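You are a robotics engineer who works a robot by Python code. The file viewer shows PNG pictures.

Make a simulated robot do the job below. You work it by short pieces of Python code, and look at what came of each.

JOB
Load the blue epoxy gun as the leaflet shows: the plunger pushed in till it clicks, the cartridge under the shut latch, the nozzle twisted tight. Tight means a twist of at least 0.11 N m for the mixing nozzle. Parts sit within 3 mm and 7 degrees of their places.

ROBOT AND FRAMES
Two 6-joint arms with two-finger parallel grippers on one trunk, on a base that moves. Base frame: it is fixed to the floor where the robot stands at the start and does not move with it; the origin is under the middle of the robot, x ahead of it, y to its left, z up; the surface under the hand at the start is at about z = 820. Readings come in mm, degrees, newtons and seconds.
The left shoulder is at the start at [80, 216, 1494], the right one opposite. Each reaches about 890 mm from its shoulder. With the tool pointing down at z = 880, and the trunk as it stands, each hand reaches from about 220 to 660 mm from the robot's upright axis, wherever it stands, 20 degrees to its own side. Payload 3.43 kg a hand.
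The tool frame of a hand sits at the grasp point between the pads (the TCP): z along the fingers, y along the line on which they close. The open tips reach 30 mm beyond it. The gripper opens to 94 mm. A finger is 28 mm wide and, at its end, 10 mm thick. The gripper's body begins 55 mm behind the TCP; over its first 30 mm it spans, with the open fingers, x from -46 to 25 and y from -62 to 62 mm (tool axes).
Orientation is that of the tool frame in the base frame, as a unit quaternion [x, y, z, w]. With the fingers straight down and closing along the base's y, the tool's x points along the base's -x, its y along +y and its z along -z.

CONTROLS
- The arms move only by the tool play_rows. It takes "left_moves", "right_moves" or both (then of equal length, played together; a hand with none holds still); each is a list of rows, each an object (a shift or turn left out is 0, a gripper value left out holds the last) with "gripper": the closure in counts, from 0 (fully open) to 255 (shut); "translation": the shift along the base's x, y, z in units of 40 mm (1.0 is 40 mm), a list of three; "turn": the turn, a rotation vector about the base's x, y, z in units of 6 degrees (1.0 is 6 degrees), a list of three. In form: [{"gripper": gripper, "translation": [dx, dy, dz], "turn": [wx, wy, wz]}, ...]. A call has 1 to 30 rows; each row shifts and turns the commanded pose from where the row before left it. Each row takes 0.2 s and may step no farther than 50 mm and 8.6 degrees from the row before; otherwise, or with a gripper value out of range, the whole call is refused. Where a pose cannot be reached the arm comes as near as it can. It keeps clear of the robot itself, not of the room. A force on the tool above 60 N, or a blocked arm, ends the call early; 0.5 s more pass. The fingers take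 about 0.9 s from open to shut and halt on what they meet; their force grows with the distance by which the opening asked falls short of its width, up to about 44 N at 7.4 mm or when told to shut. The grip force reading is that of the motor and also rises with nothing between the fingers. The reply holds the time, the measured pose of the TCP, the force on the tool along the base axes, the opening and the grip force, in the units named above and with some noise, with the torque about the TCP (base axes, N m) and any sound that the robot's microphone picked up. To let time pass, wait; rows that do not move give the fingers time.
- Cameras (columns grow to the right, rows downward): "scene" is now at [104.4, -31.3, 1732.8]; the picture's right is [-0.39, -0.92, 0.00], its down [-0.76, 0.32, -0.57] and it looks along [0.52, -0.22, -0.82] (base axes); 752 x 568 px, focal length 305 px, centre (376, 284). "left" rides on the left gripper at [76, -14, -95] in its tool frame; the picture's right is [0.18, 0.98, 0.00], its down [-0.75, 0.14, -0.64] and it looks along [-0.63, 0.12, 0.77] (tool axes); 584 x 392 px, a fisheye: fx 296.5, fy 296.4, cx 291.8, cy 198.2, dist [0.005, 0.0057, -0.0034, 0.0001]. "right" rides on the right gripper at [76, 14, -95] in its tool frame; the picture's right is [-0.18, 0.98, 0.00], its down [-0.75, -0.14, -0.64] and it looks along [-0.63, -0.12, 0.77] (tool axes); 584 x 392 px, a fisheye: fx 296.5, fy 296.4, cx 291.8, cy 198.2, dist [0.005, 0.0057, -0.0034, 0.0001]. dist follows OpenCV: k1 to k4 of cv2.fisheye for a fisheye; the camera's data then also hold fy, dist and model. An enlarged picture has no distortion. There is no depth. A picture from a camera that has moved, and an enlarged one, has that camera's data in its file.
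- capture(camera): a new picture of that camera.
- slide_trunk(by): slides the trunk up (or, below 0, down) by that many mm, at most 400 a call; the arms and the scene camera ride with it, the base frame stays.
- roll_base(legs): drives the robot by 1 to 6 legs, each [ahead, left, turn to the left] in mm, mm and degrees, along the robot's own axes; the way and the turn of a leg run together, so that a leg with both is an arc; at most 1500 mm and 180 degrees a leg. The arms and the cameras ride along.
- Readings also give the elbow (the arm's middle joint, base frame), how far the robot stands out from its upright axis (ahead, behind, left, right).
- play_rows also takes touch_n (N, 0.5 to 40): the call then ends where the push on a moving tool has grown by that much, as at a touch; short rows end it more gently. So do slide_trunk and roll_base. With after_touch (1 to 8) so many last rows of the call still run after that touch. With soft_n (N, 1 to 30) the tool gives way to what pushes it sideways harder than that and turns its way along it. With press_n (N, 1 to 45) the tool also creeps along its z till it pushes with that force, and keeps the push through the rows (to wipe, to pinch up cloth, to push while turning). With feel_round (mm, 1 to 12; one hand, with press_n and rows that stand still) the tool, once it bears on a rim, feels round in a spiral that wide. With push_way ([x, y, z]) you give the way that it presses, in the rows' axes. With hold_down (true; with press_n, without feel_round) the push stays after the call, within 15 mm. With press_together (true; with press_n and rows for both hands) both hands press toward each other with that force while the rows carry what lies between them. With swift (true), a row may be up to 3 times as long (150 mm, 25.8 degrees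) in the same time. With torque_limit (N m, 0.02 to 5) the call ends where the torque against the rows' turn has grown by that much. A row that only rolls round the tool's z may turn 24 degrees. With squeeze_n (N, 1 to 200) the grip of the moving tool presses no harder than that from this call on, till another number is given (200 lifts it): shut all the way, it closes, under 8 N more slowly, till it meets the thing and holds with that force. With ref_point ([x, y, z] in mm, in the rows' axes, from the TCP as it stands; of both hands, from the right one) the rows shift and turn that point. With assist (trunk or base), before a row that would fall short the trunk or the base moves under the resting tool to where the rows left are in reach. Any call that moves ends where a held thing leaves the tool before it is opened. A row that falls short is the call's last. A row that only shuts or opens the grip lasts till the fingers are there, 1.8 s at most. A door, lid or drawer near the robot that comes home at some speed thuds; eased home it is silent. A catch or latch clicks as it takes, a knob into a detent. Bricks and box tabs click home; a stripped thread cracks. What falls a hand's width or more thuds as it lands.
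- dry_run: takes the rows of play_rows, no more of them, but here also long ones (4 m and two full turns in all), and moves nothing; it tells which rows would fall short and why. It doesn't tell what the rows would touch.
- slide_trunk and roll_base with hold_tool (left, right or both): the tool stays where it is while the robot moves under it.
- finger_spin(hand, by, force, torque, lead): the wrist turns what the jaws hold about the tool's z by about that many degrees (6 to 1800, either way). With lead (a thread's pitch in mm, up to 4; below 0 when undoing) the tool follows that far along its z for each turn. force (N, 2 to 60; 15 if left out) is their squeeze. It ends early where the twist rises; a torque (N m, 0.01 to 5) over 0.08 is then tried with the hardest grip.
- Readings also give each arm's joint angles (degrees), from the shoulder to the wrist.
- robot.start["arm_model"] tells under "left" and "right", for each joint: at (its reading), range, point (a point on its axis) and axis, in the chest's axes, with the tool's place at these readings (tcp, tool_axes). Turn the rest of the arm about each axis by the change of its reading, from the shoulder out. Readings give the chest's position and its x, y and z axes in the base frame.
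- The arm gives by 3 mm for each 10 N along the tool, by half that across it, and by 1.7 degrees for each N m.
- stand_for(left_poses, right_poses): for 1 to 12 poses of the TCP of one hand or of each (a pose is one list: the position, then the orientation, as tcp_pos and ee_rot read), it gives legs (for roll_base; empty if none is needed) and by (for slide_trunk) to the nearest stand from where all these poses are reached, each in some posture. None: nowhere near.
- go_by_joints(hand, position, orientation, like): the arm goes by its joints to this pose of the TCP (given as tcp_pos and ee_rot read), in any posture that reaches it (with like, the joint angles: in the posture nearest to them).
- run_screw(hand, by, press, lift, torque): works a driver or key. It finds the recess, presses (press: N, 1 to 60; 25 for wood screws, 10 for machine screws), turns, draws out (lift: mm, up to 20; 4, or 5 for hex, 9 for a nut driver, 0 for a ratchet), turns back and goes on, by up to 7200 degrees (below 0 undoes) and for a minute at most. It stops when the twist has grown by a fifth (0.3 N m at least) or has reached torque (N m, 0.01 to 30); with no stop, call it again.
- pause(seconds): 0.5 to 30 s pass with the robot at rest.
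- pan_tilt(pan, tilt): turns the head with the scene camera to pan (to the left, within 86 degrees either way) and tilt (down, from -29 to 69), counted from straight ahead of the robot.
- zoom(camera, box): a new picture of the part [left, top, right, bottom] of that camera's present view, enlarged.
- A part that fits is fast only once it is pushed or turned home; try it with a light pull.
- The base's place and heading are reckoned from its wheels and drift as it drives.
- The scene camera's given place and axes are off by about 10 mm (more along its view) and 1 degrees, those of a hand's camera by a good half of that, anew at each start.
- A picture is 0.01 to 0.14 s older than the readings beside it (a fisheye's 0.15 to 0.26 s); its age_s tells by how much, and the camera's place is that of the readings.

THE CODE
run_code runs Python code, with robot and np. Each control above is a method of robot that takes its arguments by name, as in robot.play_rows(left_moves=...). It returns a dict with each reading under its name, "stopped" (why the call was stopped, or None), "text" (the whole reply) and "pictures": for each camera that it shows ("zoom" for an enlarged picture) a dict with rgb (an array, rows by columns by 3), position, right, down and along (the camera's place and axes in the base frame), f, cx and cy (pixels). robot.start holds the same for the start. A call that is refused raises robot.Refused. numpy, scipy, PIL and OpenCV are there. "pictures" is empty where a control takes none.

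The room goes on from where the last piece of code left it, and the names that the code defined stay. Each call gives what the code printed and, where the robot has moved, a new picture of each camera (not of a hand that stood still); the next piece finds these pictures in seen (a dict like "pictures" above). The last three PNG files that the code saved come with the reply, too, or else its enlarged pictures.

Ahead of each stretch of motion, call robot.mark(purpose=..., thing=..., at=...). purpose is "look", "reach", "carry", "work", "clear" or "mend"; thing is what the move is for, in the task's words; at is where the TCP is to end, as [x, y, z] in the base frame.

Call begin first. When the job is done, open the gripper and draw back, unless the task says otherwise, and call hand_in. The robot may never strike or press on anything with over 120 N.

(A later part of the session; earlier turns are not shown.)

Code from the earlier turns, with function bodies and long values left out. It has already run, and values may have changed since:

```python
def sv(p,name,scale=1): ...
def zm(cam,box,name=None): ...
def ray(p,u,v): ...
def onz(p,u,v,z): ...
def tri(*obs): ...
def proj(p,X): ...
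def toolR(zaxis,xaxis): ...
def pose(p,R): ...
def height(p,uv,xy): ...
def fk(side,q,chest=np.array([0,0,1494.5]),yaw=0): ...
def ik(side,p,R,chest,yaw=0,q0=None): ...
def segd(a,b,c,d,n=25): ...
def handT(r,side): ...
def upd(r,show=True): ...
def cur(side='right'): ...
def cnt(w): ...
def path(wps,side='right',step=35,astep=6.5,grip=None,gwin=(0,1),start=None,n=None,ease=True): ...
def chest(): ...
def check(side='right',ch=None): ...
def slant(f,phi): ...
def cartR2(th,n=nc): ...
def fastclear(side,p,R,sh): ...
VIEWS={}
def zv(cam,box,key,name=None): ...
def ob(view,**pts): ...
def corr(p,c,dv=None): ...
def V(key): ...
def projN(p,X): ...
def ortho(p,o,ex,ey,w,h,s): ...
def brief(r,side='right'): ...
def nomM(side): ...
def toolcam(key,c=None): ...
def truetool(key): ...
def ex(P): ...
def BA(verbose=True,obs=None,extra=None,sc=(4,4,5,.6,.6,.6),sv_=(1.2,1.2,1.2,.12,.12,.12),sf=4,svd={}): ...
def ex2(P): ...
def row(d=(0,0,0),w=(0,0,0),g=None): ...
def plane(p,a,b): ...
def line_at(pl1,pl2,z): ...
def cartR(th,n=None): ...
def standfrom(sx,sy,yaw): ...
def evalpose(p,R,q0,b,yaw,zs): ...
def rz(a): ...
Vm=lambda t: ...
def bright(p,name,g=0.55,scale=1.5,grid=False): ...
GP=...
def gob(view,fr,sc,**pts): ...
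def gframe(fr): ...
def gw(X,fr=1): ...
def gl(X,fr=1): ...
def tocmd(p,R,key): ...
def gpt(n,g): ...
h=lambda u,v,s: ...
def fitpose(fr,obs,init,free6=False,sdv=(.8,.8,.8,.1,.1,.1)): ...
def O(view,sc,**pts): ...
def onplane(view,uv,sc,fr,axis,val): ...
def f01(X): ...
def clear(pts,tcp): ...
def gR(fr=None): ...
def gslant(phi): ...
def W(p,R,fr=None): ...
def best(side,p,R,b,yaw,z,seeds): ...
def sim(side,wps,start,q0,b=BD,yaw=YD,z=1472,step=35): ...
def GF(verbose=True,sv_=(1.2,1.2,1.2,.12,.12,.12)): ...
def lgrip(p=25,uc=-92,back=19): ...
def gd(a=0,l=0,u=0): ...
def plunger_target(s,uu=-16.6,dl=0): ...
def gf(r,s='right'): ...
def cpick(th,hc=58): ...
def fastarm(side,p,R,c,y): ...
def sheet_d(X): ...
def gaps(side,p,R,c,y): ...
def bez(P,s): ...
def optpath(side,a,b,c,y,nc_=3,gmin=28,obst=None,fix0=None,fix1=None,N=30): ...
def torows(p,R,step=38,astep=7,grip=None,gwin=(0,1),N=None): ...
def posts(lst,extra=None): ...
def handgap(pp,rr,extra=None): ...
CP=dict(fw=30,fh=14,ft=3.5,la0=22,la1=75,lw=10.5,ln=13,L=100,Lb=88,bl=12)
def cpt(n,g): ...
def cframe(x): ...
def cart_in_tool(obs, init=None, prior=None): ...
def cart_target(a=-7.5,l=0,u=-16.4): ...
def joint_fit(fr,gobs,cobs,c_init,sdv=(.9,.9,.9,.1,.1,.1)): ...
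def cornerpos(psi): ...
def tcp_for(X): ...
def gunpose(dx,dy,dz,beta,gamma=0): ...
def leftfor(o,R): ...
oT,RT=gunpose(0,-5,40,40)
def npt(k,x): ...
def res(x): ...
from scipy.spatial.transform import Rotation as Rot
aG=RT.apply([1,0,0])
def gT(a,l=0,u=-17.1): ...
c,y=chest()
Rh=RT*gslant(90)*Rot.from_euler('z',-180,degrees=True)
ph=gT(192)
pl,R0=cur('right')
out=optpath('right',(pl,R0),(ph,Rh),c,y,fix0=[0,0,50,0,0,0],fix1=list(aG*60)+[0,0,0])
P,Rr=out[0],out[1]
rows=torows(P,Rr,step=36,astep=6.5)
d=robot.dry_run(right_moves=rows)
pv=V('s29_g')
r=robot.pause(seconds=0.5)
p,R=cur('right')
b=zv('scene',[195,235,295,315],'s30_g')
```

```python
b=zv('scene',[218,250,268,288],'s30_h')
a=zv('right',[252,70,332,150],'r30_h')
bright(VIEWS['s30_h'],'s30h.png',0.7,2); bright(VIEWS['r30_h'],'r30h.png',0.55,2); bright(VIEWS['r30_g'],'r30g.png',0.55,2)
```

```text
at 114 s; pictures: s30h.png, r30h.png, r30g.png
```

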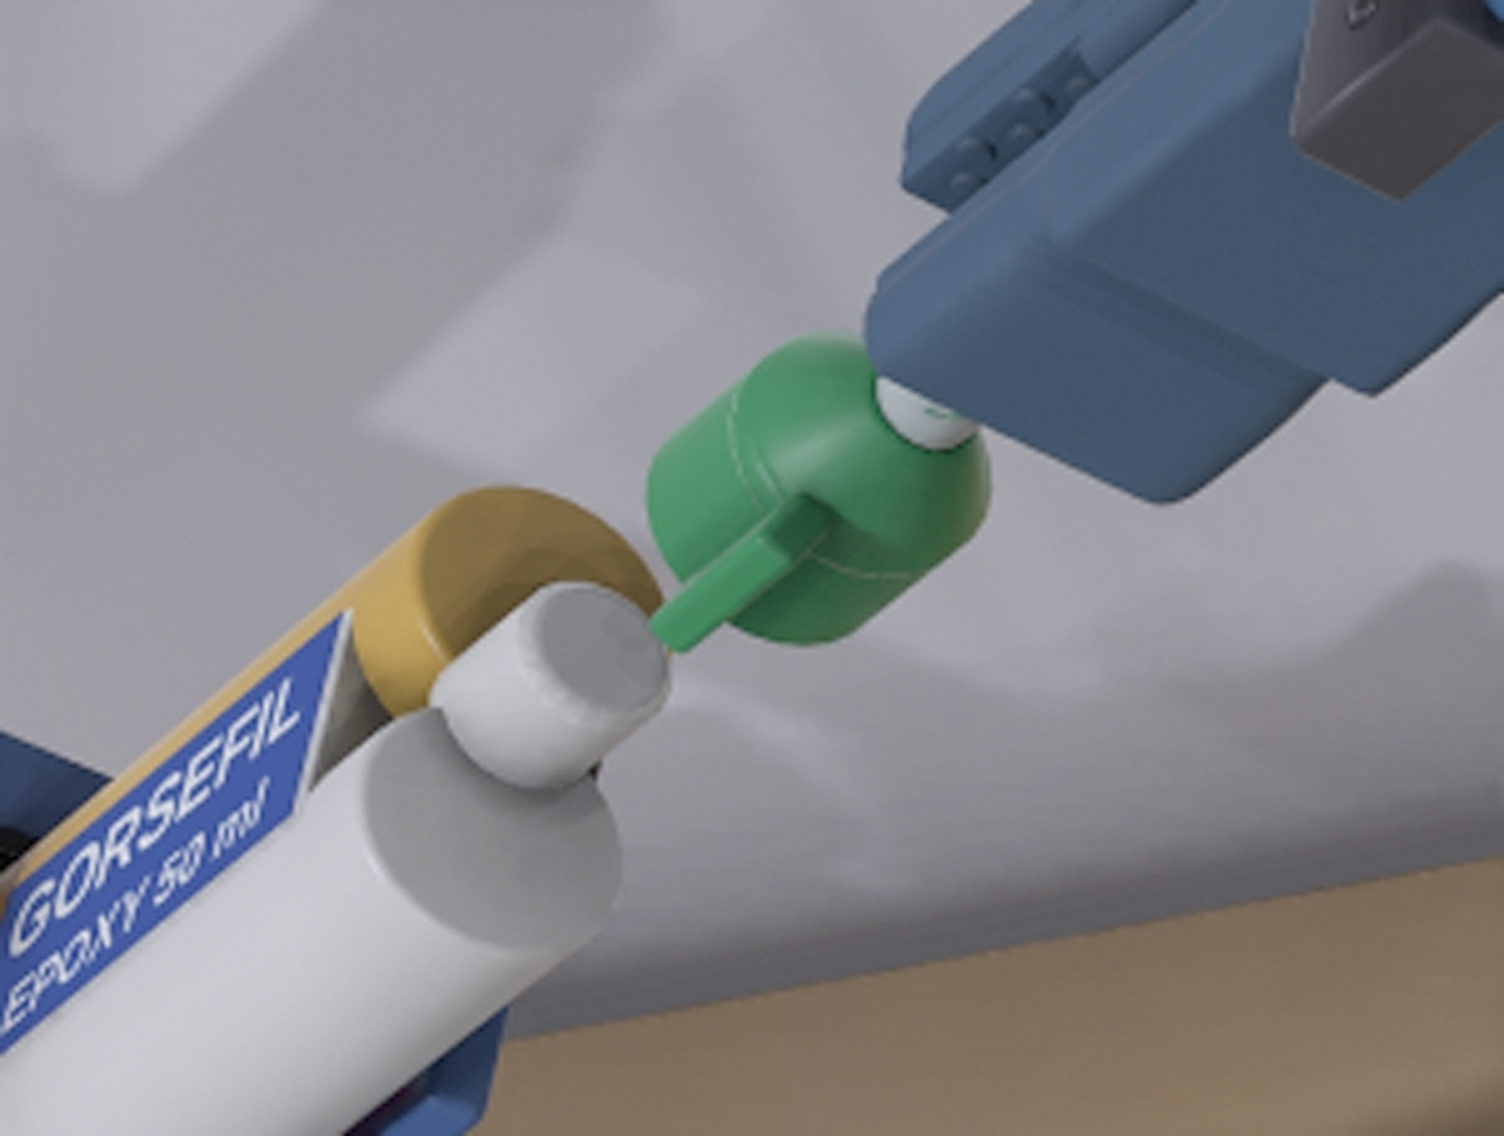

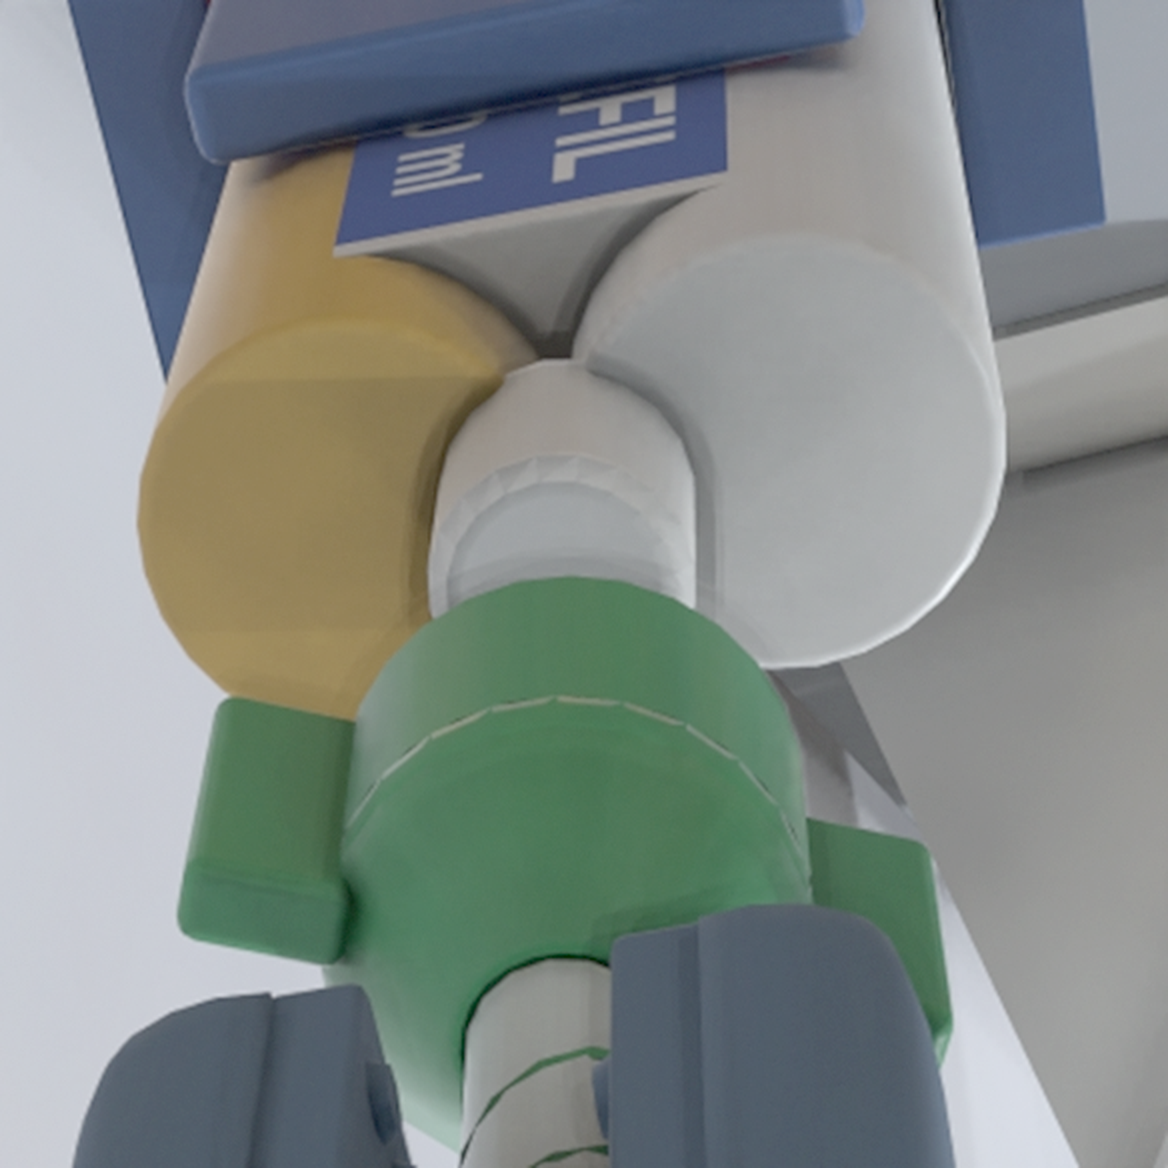

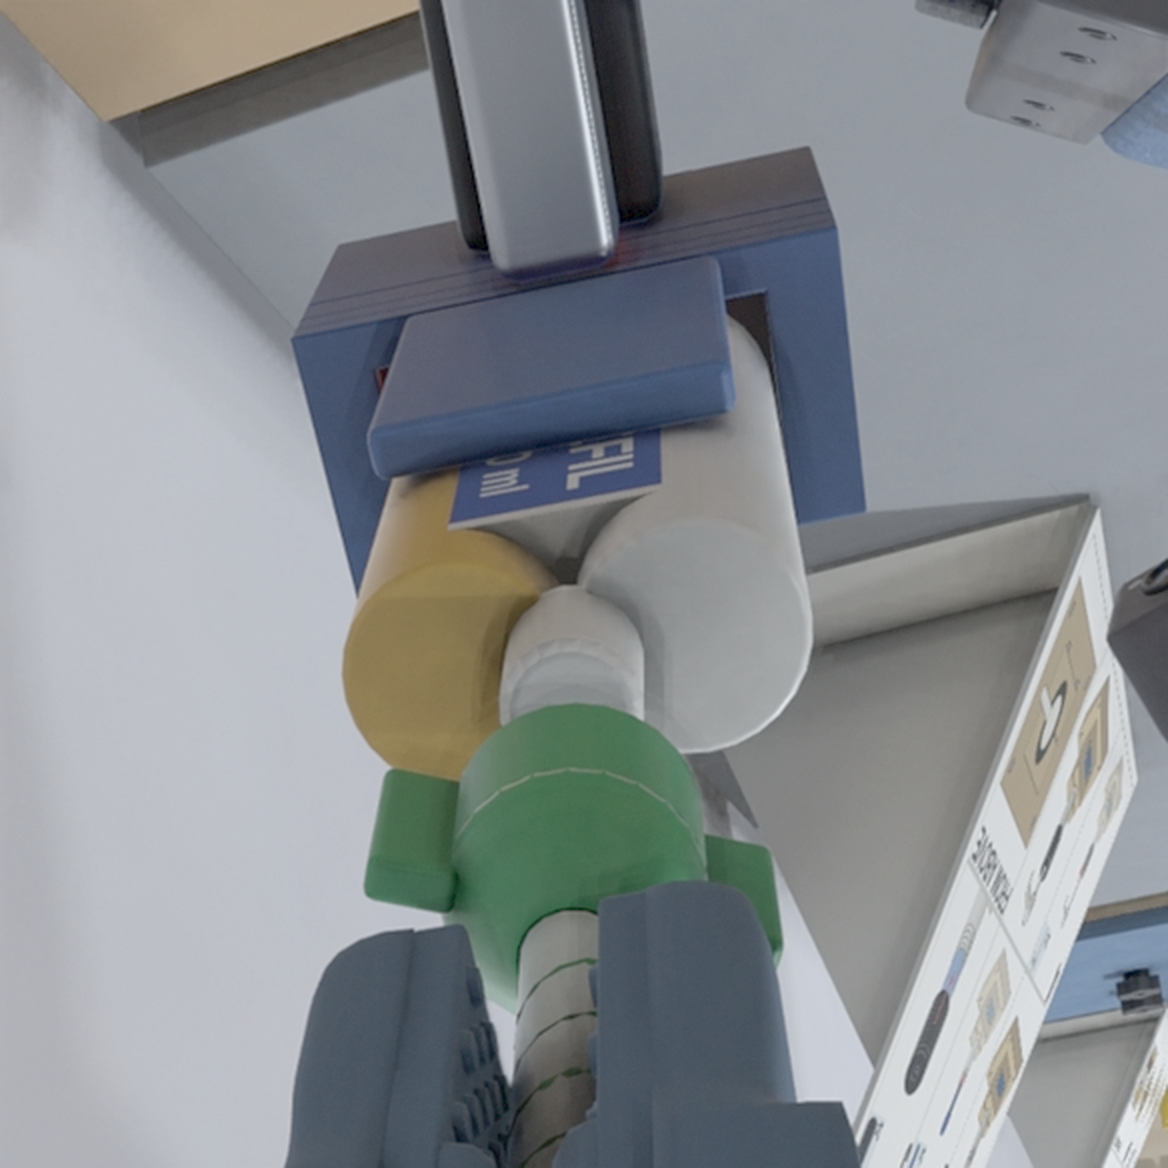

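```python
from scipy.optimize import least_squares
def camd(pv,d,piv):
    q=dict(pv); Rd=Rot.from_rotvec(np.radians(d[3:]))
    q['position']=np.array(pv['position'])+d[:3]
    for k in ('right','down','along'): q[k]=Rd.apply(np.array(pv[k],float))
    return q
def rayd(pv,u,v):
    d=np.array(pv['along'],float)+np.array(pv['right'])*(u-pv['cx'])/pv['f']+np.array(pv['down'])*(v-pv['cy'])/pv['f']
    return np.array(pv['position'],float),d/np.linalg.norm(d)
def r_sil(pv,pts,c,ax,rad):
    o=[]
    for u,v in pts:
        p,d=rayd(pv,*h(u,v,2)); n=np.cross(d,ax); n/=np.linalg.norm(n); o.append(abs((p-c)@n)-rad)
    return o
def r_rim(pv,pts,c,ax,rad):
    o=[]
    for u,v in pts:
        p,d=rayd(pv,*h(u,v,2)); t=((c-p)@ax)/(d@ax); o.append((np.linalg.norm(p+t*d-c)-rad)*0.85)
    return o
def r_pt(pv,uv,X):
    p,d=rayd(pv,*h(*uv,2)); w=X-p; e=w-(w@d)*d
    return [e@np.array(pv['right']),e@np.array(pv['down'])]
Vs,Vsg,Vr,Vrg=V('s30_h'),V('s29_g'),V('r30_h'),V('r30_g')
pT,RTt=truetool('r30_h')
print('true tool',pT,'read',cur('right')[0])
def model(x):
    Rg=Rot.from_rotvec(np.radians(x[3:6]))*RT; og=oT+x[:3]
    G=lambda X:og+Rg.apply(X)
    Rc=Rg*Rot.from_rotvec(np.radians([0,x[6],x[7]])); oc=G([-8.4+x[8],x[9],-17.1+x[10]])
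    C=lambda X:oc+Rc.apply(X)
    # nozzle in the tool frame: base centre, axis
    nb=pT+RTt.apply([x[11],x[12],75.5+x[13]]); na=RTt.apply([np.radians(x[14]),np.radians(x[15]),1.]); na/=np.linalg.norm(na)
    return og,Rg,G,Rc,C,nb,na
def res(x,show=False):
    og,Rg,G,Rc,C,nb,na=model(x); ca=Rc.apply([1,0,0])
    ro,rh,ch,lr,lt,rt,rb=x[16:23]; ds=x[23:29]
    s=camd(Vs,ds,None); sg=camd(Vsg,ds,None)
    o={}
    o['gr']=sum([r_pt(Vrg,uv,G(gpt(n,GP))) for n,uv in dict(b0f=(294,340),b0n=(836,229),b4f=(340,245),b4n=(808,147),t0n=(865,511)).items()],[])
    o['gs']=sum([r_pt(sg,uv,G(gpt(n,GP))) for n,uv in dict(t0n=(398,574),b0n=(584,639),b4n=(443,744),t4n=(264,682),t0f=(484,267)).items()],[])
    L,Lb,bl=CP['L'],CP['Lb'],CP['bl']
    o['osr']=r_sil(Vr,[(437,505),(429,570),(694,490),(696,580)],C([L,0,0]),ca,ro)
    o['obr']=r_rim(Vr,[(550,359),(470,415),(640,393),(680,440)],C([Lb,0,0]),ca,ro)
    o['ocr']=r_rim(Vr,[(555,455),(480,482),(640,478)],C([L-ch,0,0]),ca,ro)
    o['otr']=r_rim(Vr,[(560,483),(480,522),(640,520),(447,590)],C([L,0,0]),ca,ro-ch)
    o['yr']=r_rim(Vr,[(138,520),(165,630),(232,696)],C([Lb-0.5,bl,0]),ca,rb)
    o['wr']=r_rim(Vr,[(1005,450),(975,575),(900,640),(790,667)],C([Lb-0.5,-bl,0]),ca,rb)
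    o['bsr']=r_sil(Vr,[(228,170),(170,385)],C([Lb,bl,0]),ca,rb)+r_sil(Vr,[(937,20),(990,330)],C([Lb,-bl,0]),ca,rb)
    o['oss']=r_sil(s,[(460,655),(530,600),(600,760),(660,708)],C([L,0,0]),ca,ro)
    o['ots']=r_pt(s,(600,647),C([L,0,0]))
    o['obs']=r_rim(s,[(432,700),(470,760),(530,788)],C([Lb,0,0]),ca,ro)
    o['bss']=r_sil(s,[(560,940),(350,1130)],C([Lb,-bl,0]),ca,rb)+r_sil(s,[(420,525),(200,712),(40,852)],C([Lb,bl,0]),ca,rb)
    o['hbr']=r_rim(Vr,[(570,577),(480,594),(400,650),(660,592),(740,642),(785,695)],nb,na,rh)
    o['hsr']=r_sil(Vr,[(345,800),(806,800),(326,985)],nb,na,rh)
    o['hlr']=r_rim(Vr,[(560,698),(440,735),(365,800),(690,730),(780,812)],nb-na*lr,na,rh)
    o['htr']=r_rim(Vr,[(570,958),(500,983),(465,1050)],nb-na*lt,na,rt)
    o['tsr']=r_sil(Vr,[(461,1150)],nb,na,rt)+r_sil(Vrg,[(511,1120)],nb,na,rt)
    o['hbs']=r_rim(s,[(647,495),(680,578),(760,637),(810,645)],nb,na,rh)
    o['hss']=r_sil(s,[(670,435),(740,378),(870,620),(965,540)],nb,na,rh)
    o['hls']=r_rim(s,[(730,420),(760,490),(850,570),(915,575)],nb-na*lr,na,rh)
    o['hts']=r_rim(s,[(877,385),(900,432),(940,450),(975,432)],nb-na*lt,na,rt)
    if show:
        for k,v in o.items(): print(k,np.round(v,2))
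    r=[np.array(v)/(0.35 if k in('gr','gs') else 0.2) for k,v in o.items()]
    tcpn=nb-na*75.5; e=RTt.inv().apply(tcpn-pT)
    pri=np.r_[x[:3]/6,x[3:6]/3,x[6:8]/1.0,x[8:11]/0.8,x[11]/3,x[12]/1,x[13]/2,x[14]/2,x[15]/0.7,e[1]/0.5,(rh-10.2)/0.4,(rt-4)/0.15,ds[:3]/3,ds[3:]/0.4]
    return np.r_[np.concatenate(r),pri]
x0=np.zeros(29); x0[16:23]=[7,10.2,1,12,26,4,12]
sol=least_squares(res,x0,loss='soft_l1'); x=sol.x; res(x,True)
print(np.round(x,2))
og,Rg,G,Rc,C,nb,na=model(x); ca=Rc.apply([1,0,0])
oe=C([CP['L'],0,0])
print('hub base in cartridge frame rel. outlet end',np.round(Rc.inv().apply(nb-oe),2),'nozzle axis',np.round(np.degrees(Rc.inv().apply(na)),2),'tool axis',np.round(np.degrees(Rc.inv().apply(RTt.apply([0,0,1]))),2))
J=sol.jac; cov=np.linalg.inv(J.T@J)
sm=np.random.multivariate_normal(x,cov,200); vv=[]
for xx in sm:
    og_,Rg_,G_,Rc_,C_,nb_,na_=model(xx); vv.append(np.r_[Rc_.inv().apply(nb_-C_([CP['L'],0,0])),np.degrees(Rc_.inv().apply(na_))[1:]])
print(np.std(vv,0).round(2))
```

```text
true tool [ 804.79  -53.39 1136.24] read [ 805.5  -52.4 1136.8]
gr [ 0.09 -0.07  0.09  0.02 -0.13  0.13  0.05  0.13  0.01  0.06]
gs [ 0.08 -0.38 -0.33  0.02  0.29  0.11  0.02  0.07  0.25  0.13]
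osr [ 0.02 -0.   -0.13 -0.05]
obr [ 0.7   0.06  0.12 -0.01]
ocr [-0.03 -0.04  0.03]
otr [ 0.09 -0.1  -0.11  0.11]
yr [-0.14  0.01 -0.1 ]
wr [-0.17  0.44  0.45  0.47]
bsr [ 0.07 -0.15 -0.02 -0.09]
oss [-0.23 -0.49  0.08 -0.08]
ots [-0.22  0.2 ]
obs [0.52 0.08 0.01]
bss [-1.05  0.28 -0.11  0.1  -0.01]
hbr [-0.01  0.07  0.07  0.01  0.02  0.18]
hsr [-0.07 -0.   -0.27]
hlr [ 0.08  0.    0.11 -0.06 -0.09]
htr [-0.03 -0.04  0.1 ]
tsr [-0.   -0.03]
hbs [ 0.01 -0.12 -0.01  0.02]
hss [ 0.13  0.06  0.01 -0.28]
hls [ 0.21 -0.58  0.06  0.1 ]
hts [0.05 0.02 0.08 0.21]
[-1.41  0.25 -0.26 -0.32  0.78 -0.05 -0.16  0.25  1.46 -0.53 -0.02 -0.12 -0.2  -1.67  0.23 -0.18  6.99 10.62  1.15 13.3  24.06  4.24 11.23  1.21  3.55 -1.44
 -0.08  0.04 -0.05]
hub base in cartridge frame rel. outlet end [26.48 -1.47 -0.89] nozzle axis [-57.29   0.72   0.17] tool axis [-57.29   0.54   0.4 ]
[0.38 0.15 0.2  0.29 0.43]
at 114 s; pictures: none, as the robot has not moved
```

```python
def align_step(x,gap):
    og,Rg,G,Rc,C,nb,na=model(x); ca=Rc.apply([1,0,0])
    w=np.cross(na,-ca); dR=Rot.from_rotvec(w)
    tgt=C([CP['L']+gap,0,0])
    pnew=tgt+dR.apply(pT-nb)
    return pnew-pT,np.degrees(w),ca
d,w,ca=align_step(x,4.0); print(d,w)
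lat=d-(d@ca)*ca; axl=(d@ca)*ca
rows=[row(lat*a+axl*b,w*a) for a,b in ((0.4,0.25),(0.4,0.35),(0.2,0.27),(0,0.13))]
robot.mark(purpose="carry",thing="mixing nozzle",at=[float(v) for v in np.round(gT(156))])
r=robot.play_rows(right_moves=rows); upd(r,False); brief(r,'right')
r=robot.pause(seconds=0.5); upd(r,False)
print(r['right_mean force'],r['left_mean force'],r['left_tcp_pos'],r['chest position'])
b=zv('scene',[218,250,268,288],'s31_h')
a=zv('right',[252,70,332,150],'r31_h')
a=zv('right',[222,30,362,170],'r31_g')
bright(VIEWS['s31_h'],'s31h.png',0.7,2); bright(VIEWS['r31_h'],'r31h.png',0.55,2); bright(VIEWS['r31_g'],'r31g.png',0.55,2)
```

```text
[  6.07  16.85 -13.83] [-0.05  0.49  0.55]
{'stopped': None, 't': 115.6, 'tcp_pos': [813.0, -33.5, 1121.4], 'ee_rot': [-0.566, 0.709, 0.265, 0.326], 'ft_force': [-1.0, -0.6, 0.7], 'wrist_torque': [0.01, 0.0, 0.02], 'opening': 7.6, 'grasp_force': 33.5, 'joint angles': [-15.2, 32.8, 0.0, 75.9, 40.5, -79.1, -53.3], 'chest position': [174.4, -174.3, 1473.9]}
key right joints allow a turn about the tool's z of [220.0, -110.0]
[0.01, -0.21, 0.29] [-0.21, 0.37, -5.42] [818.9, 92.4, 926.9] [174.3, -174.3, 1473.9]
at 116 s; pictures: scene, right, s31h.png, r31h.png, r31g.png
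```

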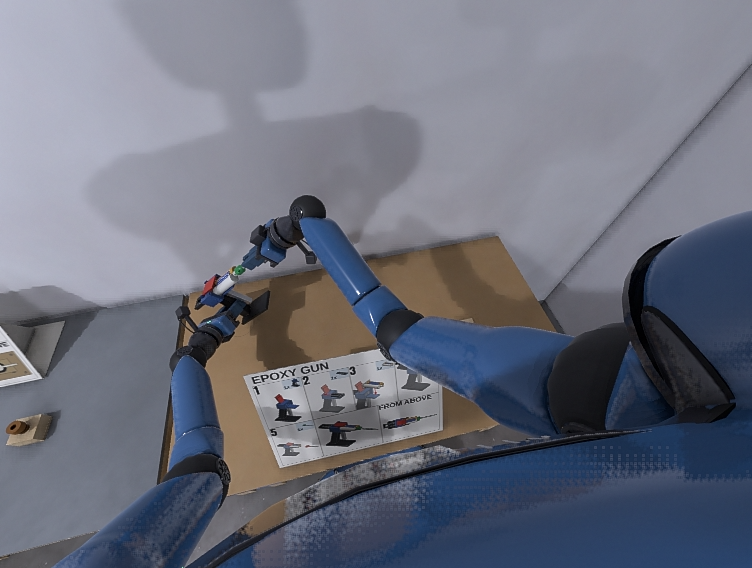

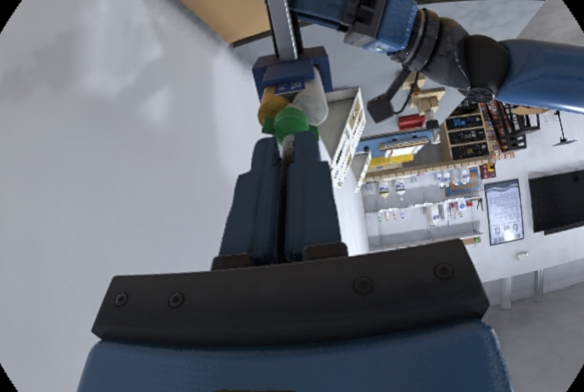

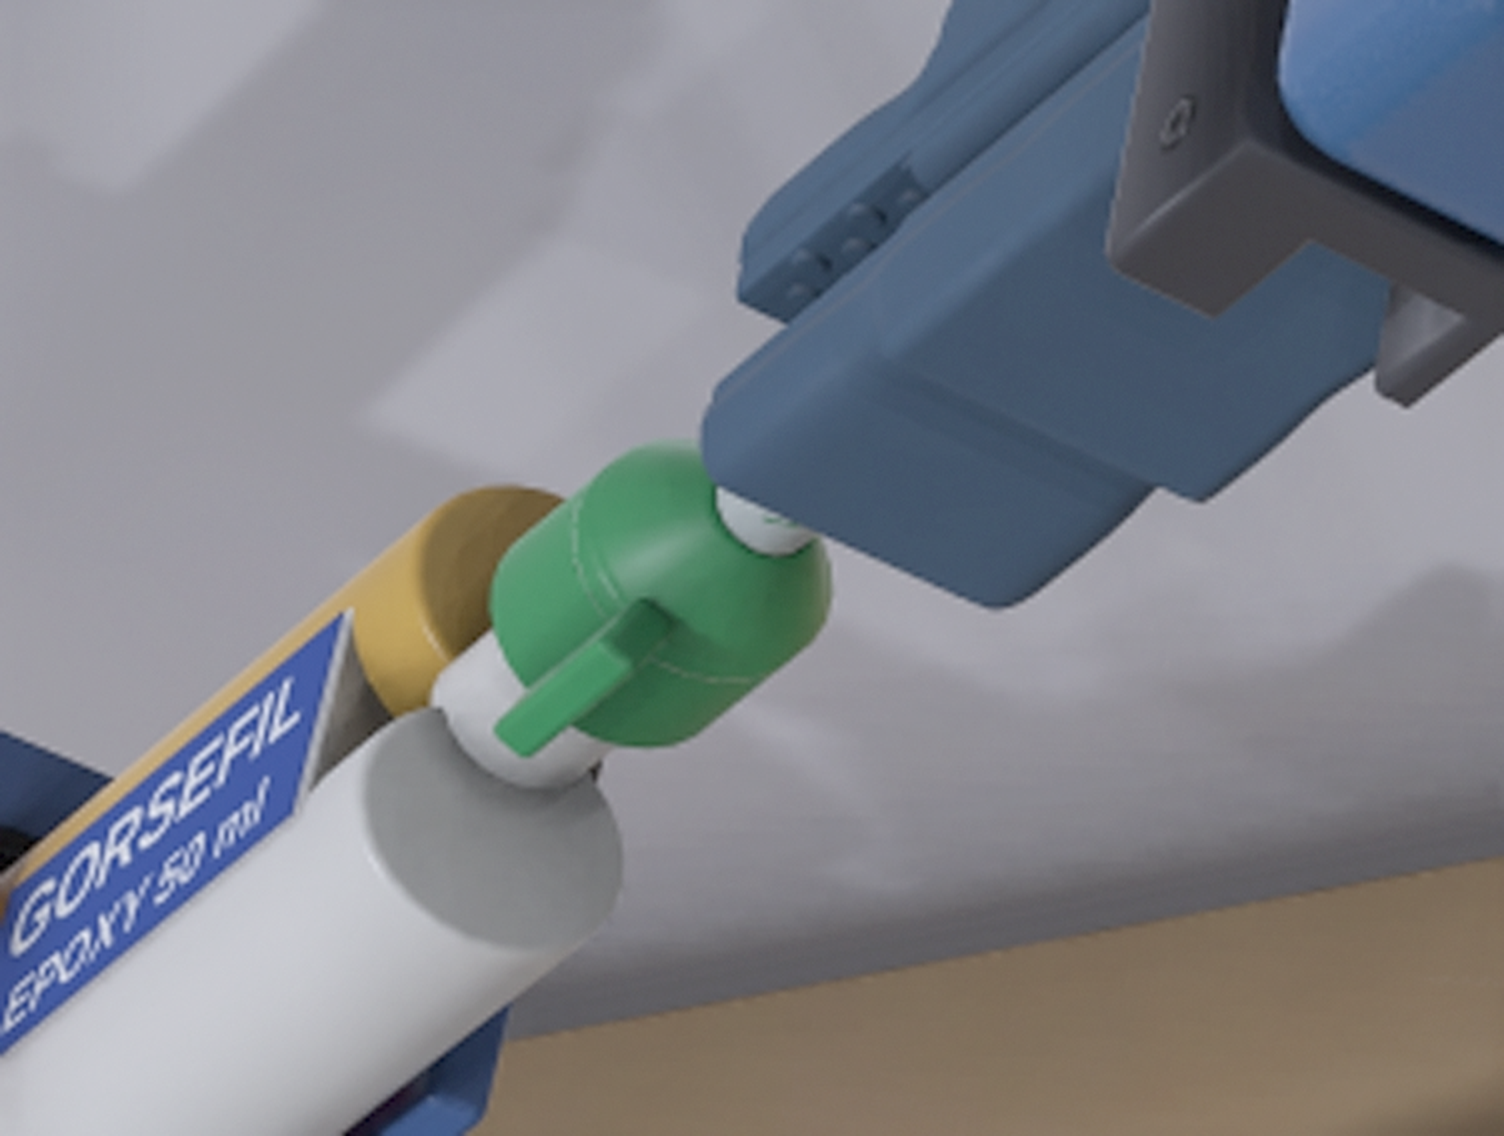

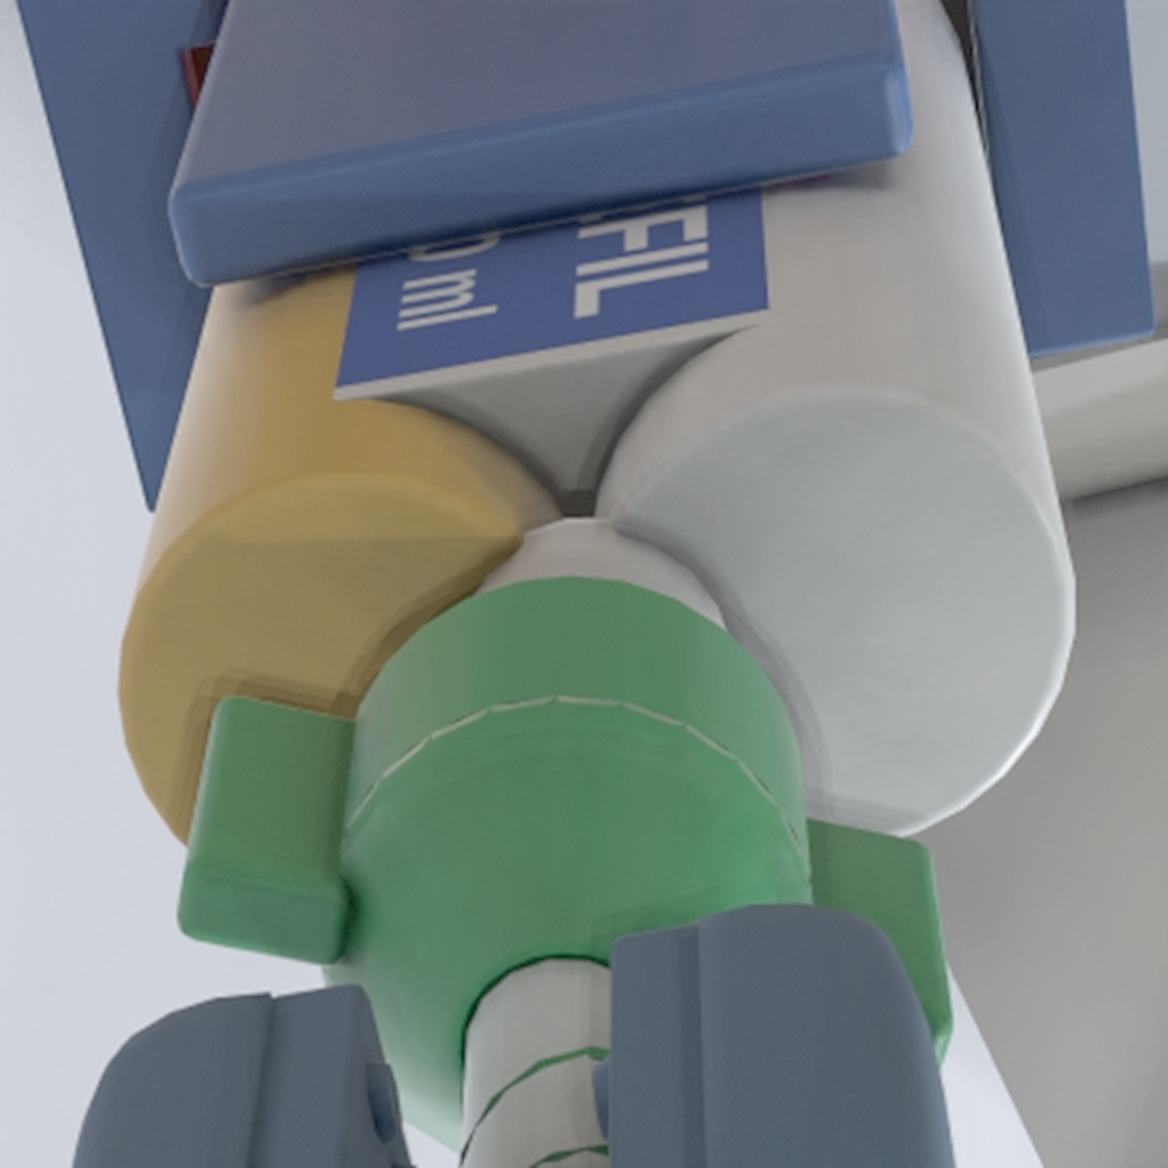

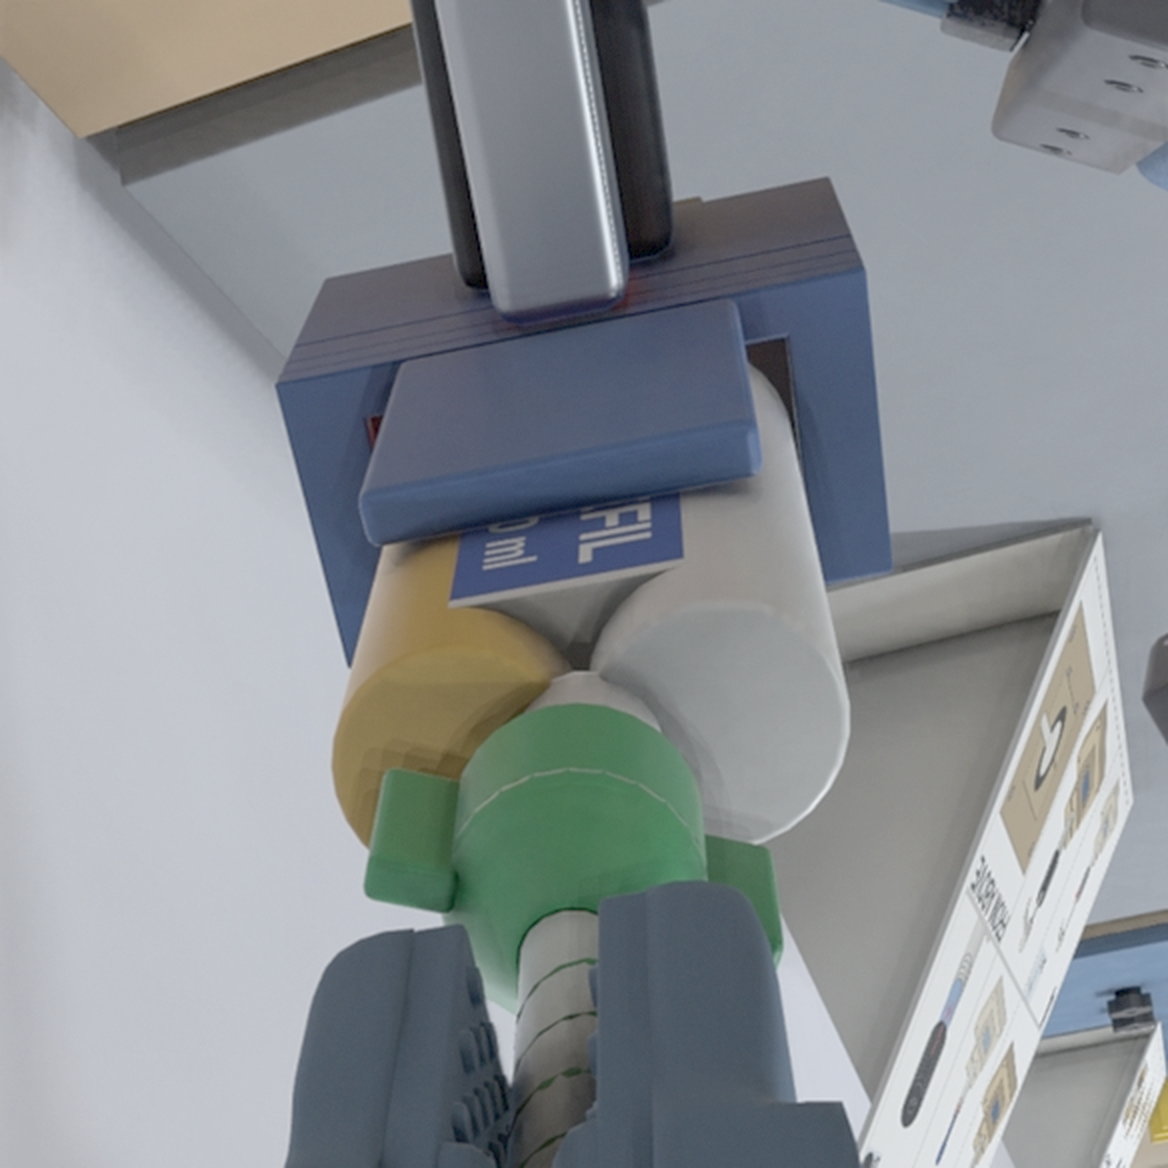

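```python
X30=x.copy(); og,Rg,G,Rc,C,nb30,na30=model(X30); ca=Rc.apply([1,0,0]); ro,rh,chf,lr,lt,rt,rb=X30[16:23]
L,Lb,bl=CP['L'],CP['Lb'],CP['bl']
def moved(pv,d,piv):
    q=dict(pv); Rd=Rot.from_rotvec(np.radians(d[3:]))
    q['position']=piv+Rd.apply(np.array(pv['position'])-piv)+d[:3]
    for k in ('right','down','along'): q[k]=Rd.apply(np.array(pv[k],float))
    return q
s31=camd(V('s31_h'),X30[23:29],None)
def res2(d,show=False):
    a=moved(Vr,d,nb30); g=moved(Vrg,d,nb30); Rd=Rot.from_rotvec(np.radians(d[3:]))
    nb=nb30+d[:3]; na=Rd.apply(na30); o={}
    o['gr']=sum([r_pt(g,uv,G(gpt(n,GP))) for n,uv in dict(b0f=(277,384),b0n=(865,268),b4f=(326,280),b4n=(828,178),t0n=(892,570),t0f=(347,665)).items()],[])
    o['yr']=r_rim(a,[(118,690),(130,760),(186,842)],C([Lb-0.5,bl,0]),ca,rb)
    o['wr']=r_rim(a,[(1075,610),(1040,730),(960,810)],C([Lb-0.5,-bl,0]),ca,rb+0.3)
    o['bsr']=r_sil(a,[(210,300),(150,530)],C([Lb,bl,0]),ca,rb)+r_sil(a,[(985,120),(1060,500)],C([Lb,-bl,0]),ca,rb)
    o['obr']=r_rim(a,[(490,575),(660,550),(715,600)],C([Lb,0,0]),ca,ro)
    # hub in the scene view: same silhouette points as before, shifted
    s=s31
    o['hbs']=r_rim(s,[(491,598),(524,682),(604,740),(650,748)],nb,na,rh)
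    o['hss']=r_sil(s,[(513,540),(582,483),(712,724),(806,646)],nb,na,rh)
    o['hts']=r_rim(s,[(717,490),(740,538),(778,555),(814,539)],nb-na*lt,na,rt)
    if show:
        for k,v in o.items(): print(k,np.round(v,2))
    return np.concatenate([np.array(v)/0.25 for v in o.values()])
s2=least_squares(res2,np.r_[d,w],loss='soft_l1'); d31=s2.x; res2(d31,True)
print(np.round(d31,2))
nb=nb30+d31[:3]; na=Rot.from_rotvec(np.radians(d31[3:])).apply(na30)
print('hub base',np.round(Rc.inv().apply(nb-C([L,0,0])),2),'axis',np.round(np.degrees(Rc.inv().apply(na)),2))
print('outlet in the two scene views',np.array(proj(s31,C([L,0,0])))*2,np.array(proj(camd(Vs,X30[23:29],None),C([L,0,0])))*2)
```

```text
gr [ 0.23 -0.02 -0.05  0.13  0.03 -0.12 -0.08  0.   -0.13 -0.09  0.47  0.03]
yr [-0.11 -0.1  -0.22]
wr [-0.37 -0.21  0.05]
bsr [ 0.01  0.01  0.38 -0.01]
obr [-0.1  -0.11 -0.03]
hbs [ 0.05 -0.1   0.05  0.11]
hss [ 0.28  0.21  0.11 -0.03]
hts [-0.01 -0.04  0.07  0.29]
[  5.91  17.9  -15.26  -0.05  -0.     0.52]
hub base [ 2.33  0.56 -0.23] axis [-57.29   0.33   0.12]
outlet in the two scene views [595.28 648.48] [596.4  648.82]
at 116 s; pictures: none, as the robot has not moved
```

```python
lC=Rc.apply([0,1,0]); uC=Rc.apply([0,0,1])
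pA,RA=cur('right'); pLA,RLA=cur('left')
def rep(r,mean=False):
    k='_mean force' if mean else '_ft_force'
    p,R=cur('right'); q,Q=cur('left')
    print('t',r['t'],'stop',r['stopped'],'heard',r.get('heard'))
    print(' R d(a,l,u)',np.round(Rc.inv().apply(p-pA),1),'rot',np.round(Rc.inv().apply(np.degrees((R*RA.inv()).as_rotvec())),1),'F',np.round(Rc.inv().apply(r['right'+k]),1),'T',np.round(Rc.inv().apply(r['right_wrist_torque']),3),'open',r['right_opening'],r['right_grasp_force'],'q7',r['right_joint angles'][-1])
    print(' L d(a,l,u)',np.round(Rc.inv().apply(q-pLA),1),'rot',np.round(Rc.inv().apply(np.degrees((Q*RLA.inv()).as_rotvec())),1),'F',np.round(Rc.inv().apply(r['left'+k]),1),'T',np.round(Rc.inv().apply(r['left_wrist_torque']),3))
rep(r,True)
robot.mark(purpose="work",thing="mixing nozzle",at=[float(v) for v in np.round(pA-ca*15)])
rows=[row(-ca*1.8-lC*0.4+uC*0.15)]+[row(-ca*2.0) for i in range(7)]
r=robot.play_rows(right_moves=rows,touch_n=4); upd(r,False); rep(r); print(r['text'][:300])
r=robot.pause(seconds=0.5); upd(r,False); rep(r,True)
b=zv('scene',[218,250,268,288],'s32_h')
a=zv('right',[252,70,332,150],'r32_h')
bright(VIEWS['s32_h'],'s32h.png',0.7,2); bright(VIEWS['r32_h'],'r32h.png',0.55,2)
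```

```text
t 116.1 stop None heard None
 R d(a,l,u) [0. 0. 0.] rot [0. 0. 0.] F [0.3 0.1 0.1] T [ 0.01  0.01 -0.03] open 7.6 33.7 q7 -53.3
 L d(a,l,u) [0. 0. 0.] rot [0. 0. 0.] F [-3.8 -0.2 -3.9] T [-0.08  0.02  0.11]
t 118.4 stop stopped in row 8 (right hand): the force on the tool changed by as much as was asked; the commanded pose now lies on the row's line, as far along as the tool got heard None
 R d(a,l,u) [-12.5  -2.7   0.9] rot [0. 0. 0.] F [-0.1  0.3  0.3] T [ 0.01 -0.02  0.03] open 7.6 32.7 q7 -53.8
 L d(a,l,u) [-0.5 -0.6 -0.2] rot [ 0.2 -0.   0.2] F [-3.2 -0.9 -3.5] T [-0.07 -0.05  0.06]
t: 118.4
left_tcp_pos: [818.4, 92.8, 926.4]
left_ee_rot: [0.835, 0.029, 0.499, 0.231]
left_ft_force: [-0.9, 0.4, -4.7]
left_wrist_torque: [-0.03, 0.1, 0.0]
left_opening: 34.1
left_grasp_force: 43.7
left_joint angles: [10.1, 16.0, 0.0, 57.6, 72.8, -37.0, 120.4]
left_elbow: [360.7, 87.3, 1133.8]
right
t 118.9 stop None heard None
 R d(a,l,u) [-12.6  -2.5   1. ] rot [0. 0. 0.] F [ 0.2  0.1 -0.3] T [-0.01  0.    0.04] open 7.6 33.6 q7 -53.8
 L d(a,l,u) [-0.6 -0.5 -0.1] rot [ 0.2 -0.   0.2] F [-3.5  0.4 -3.6] T [-0.07  0.02  0.04]
at 119 s; pictures: scene, right, s32h.png, r32h.png
```

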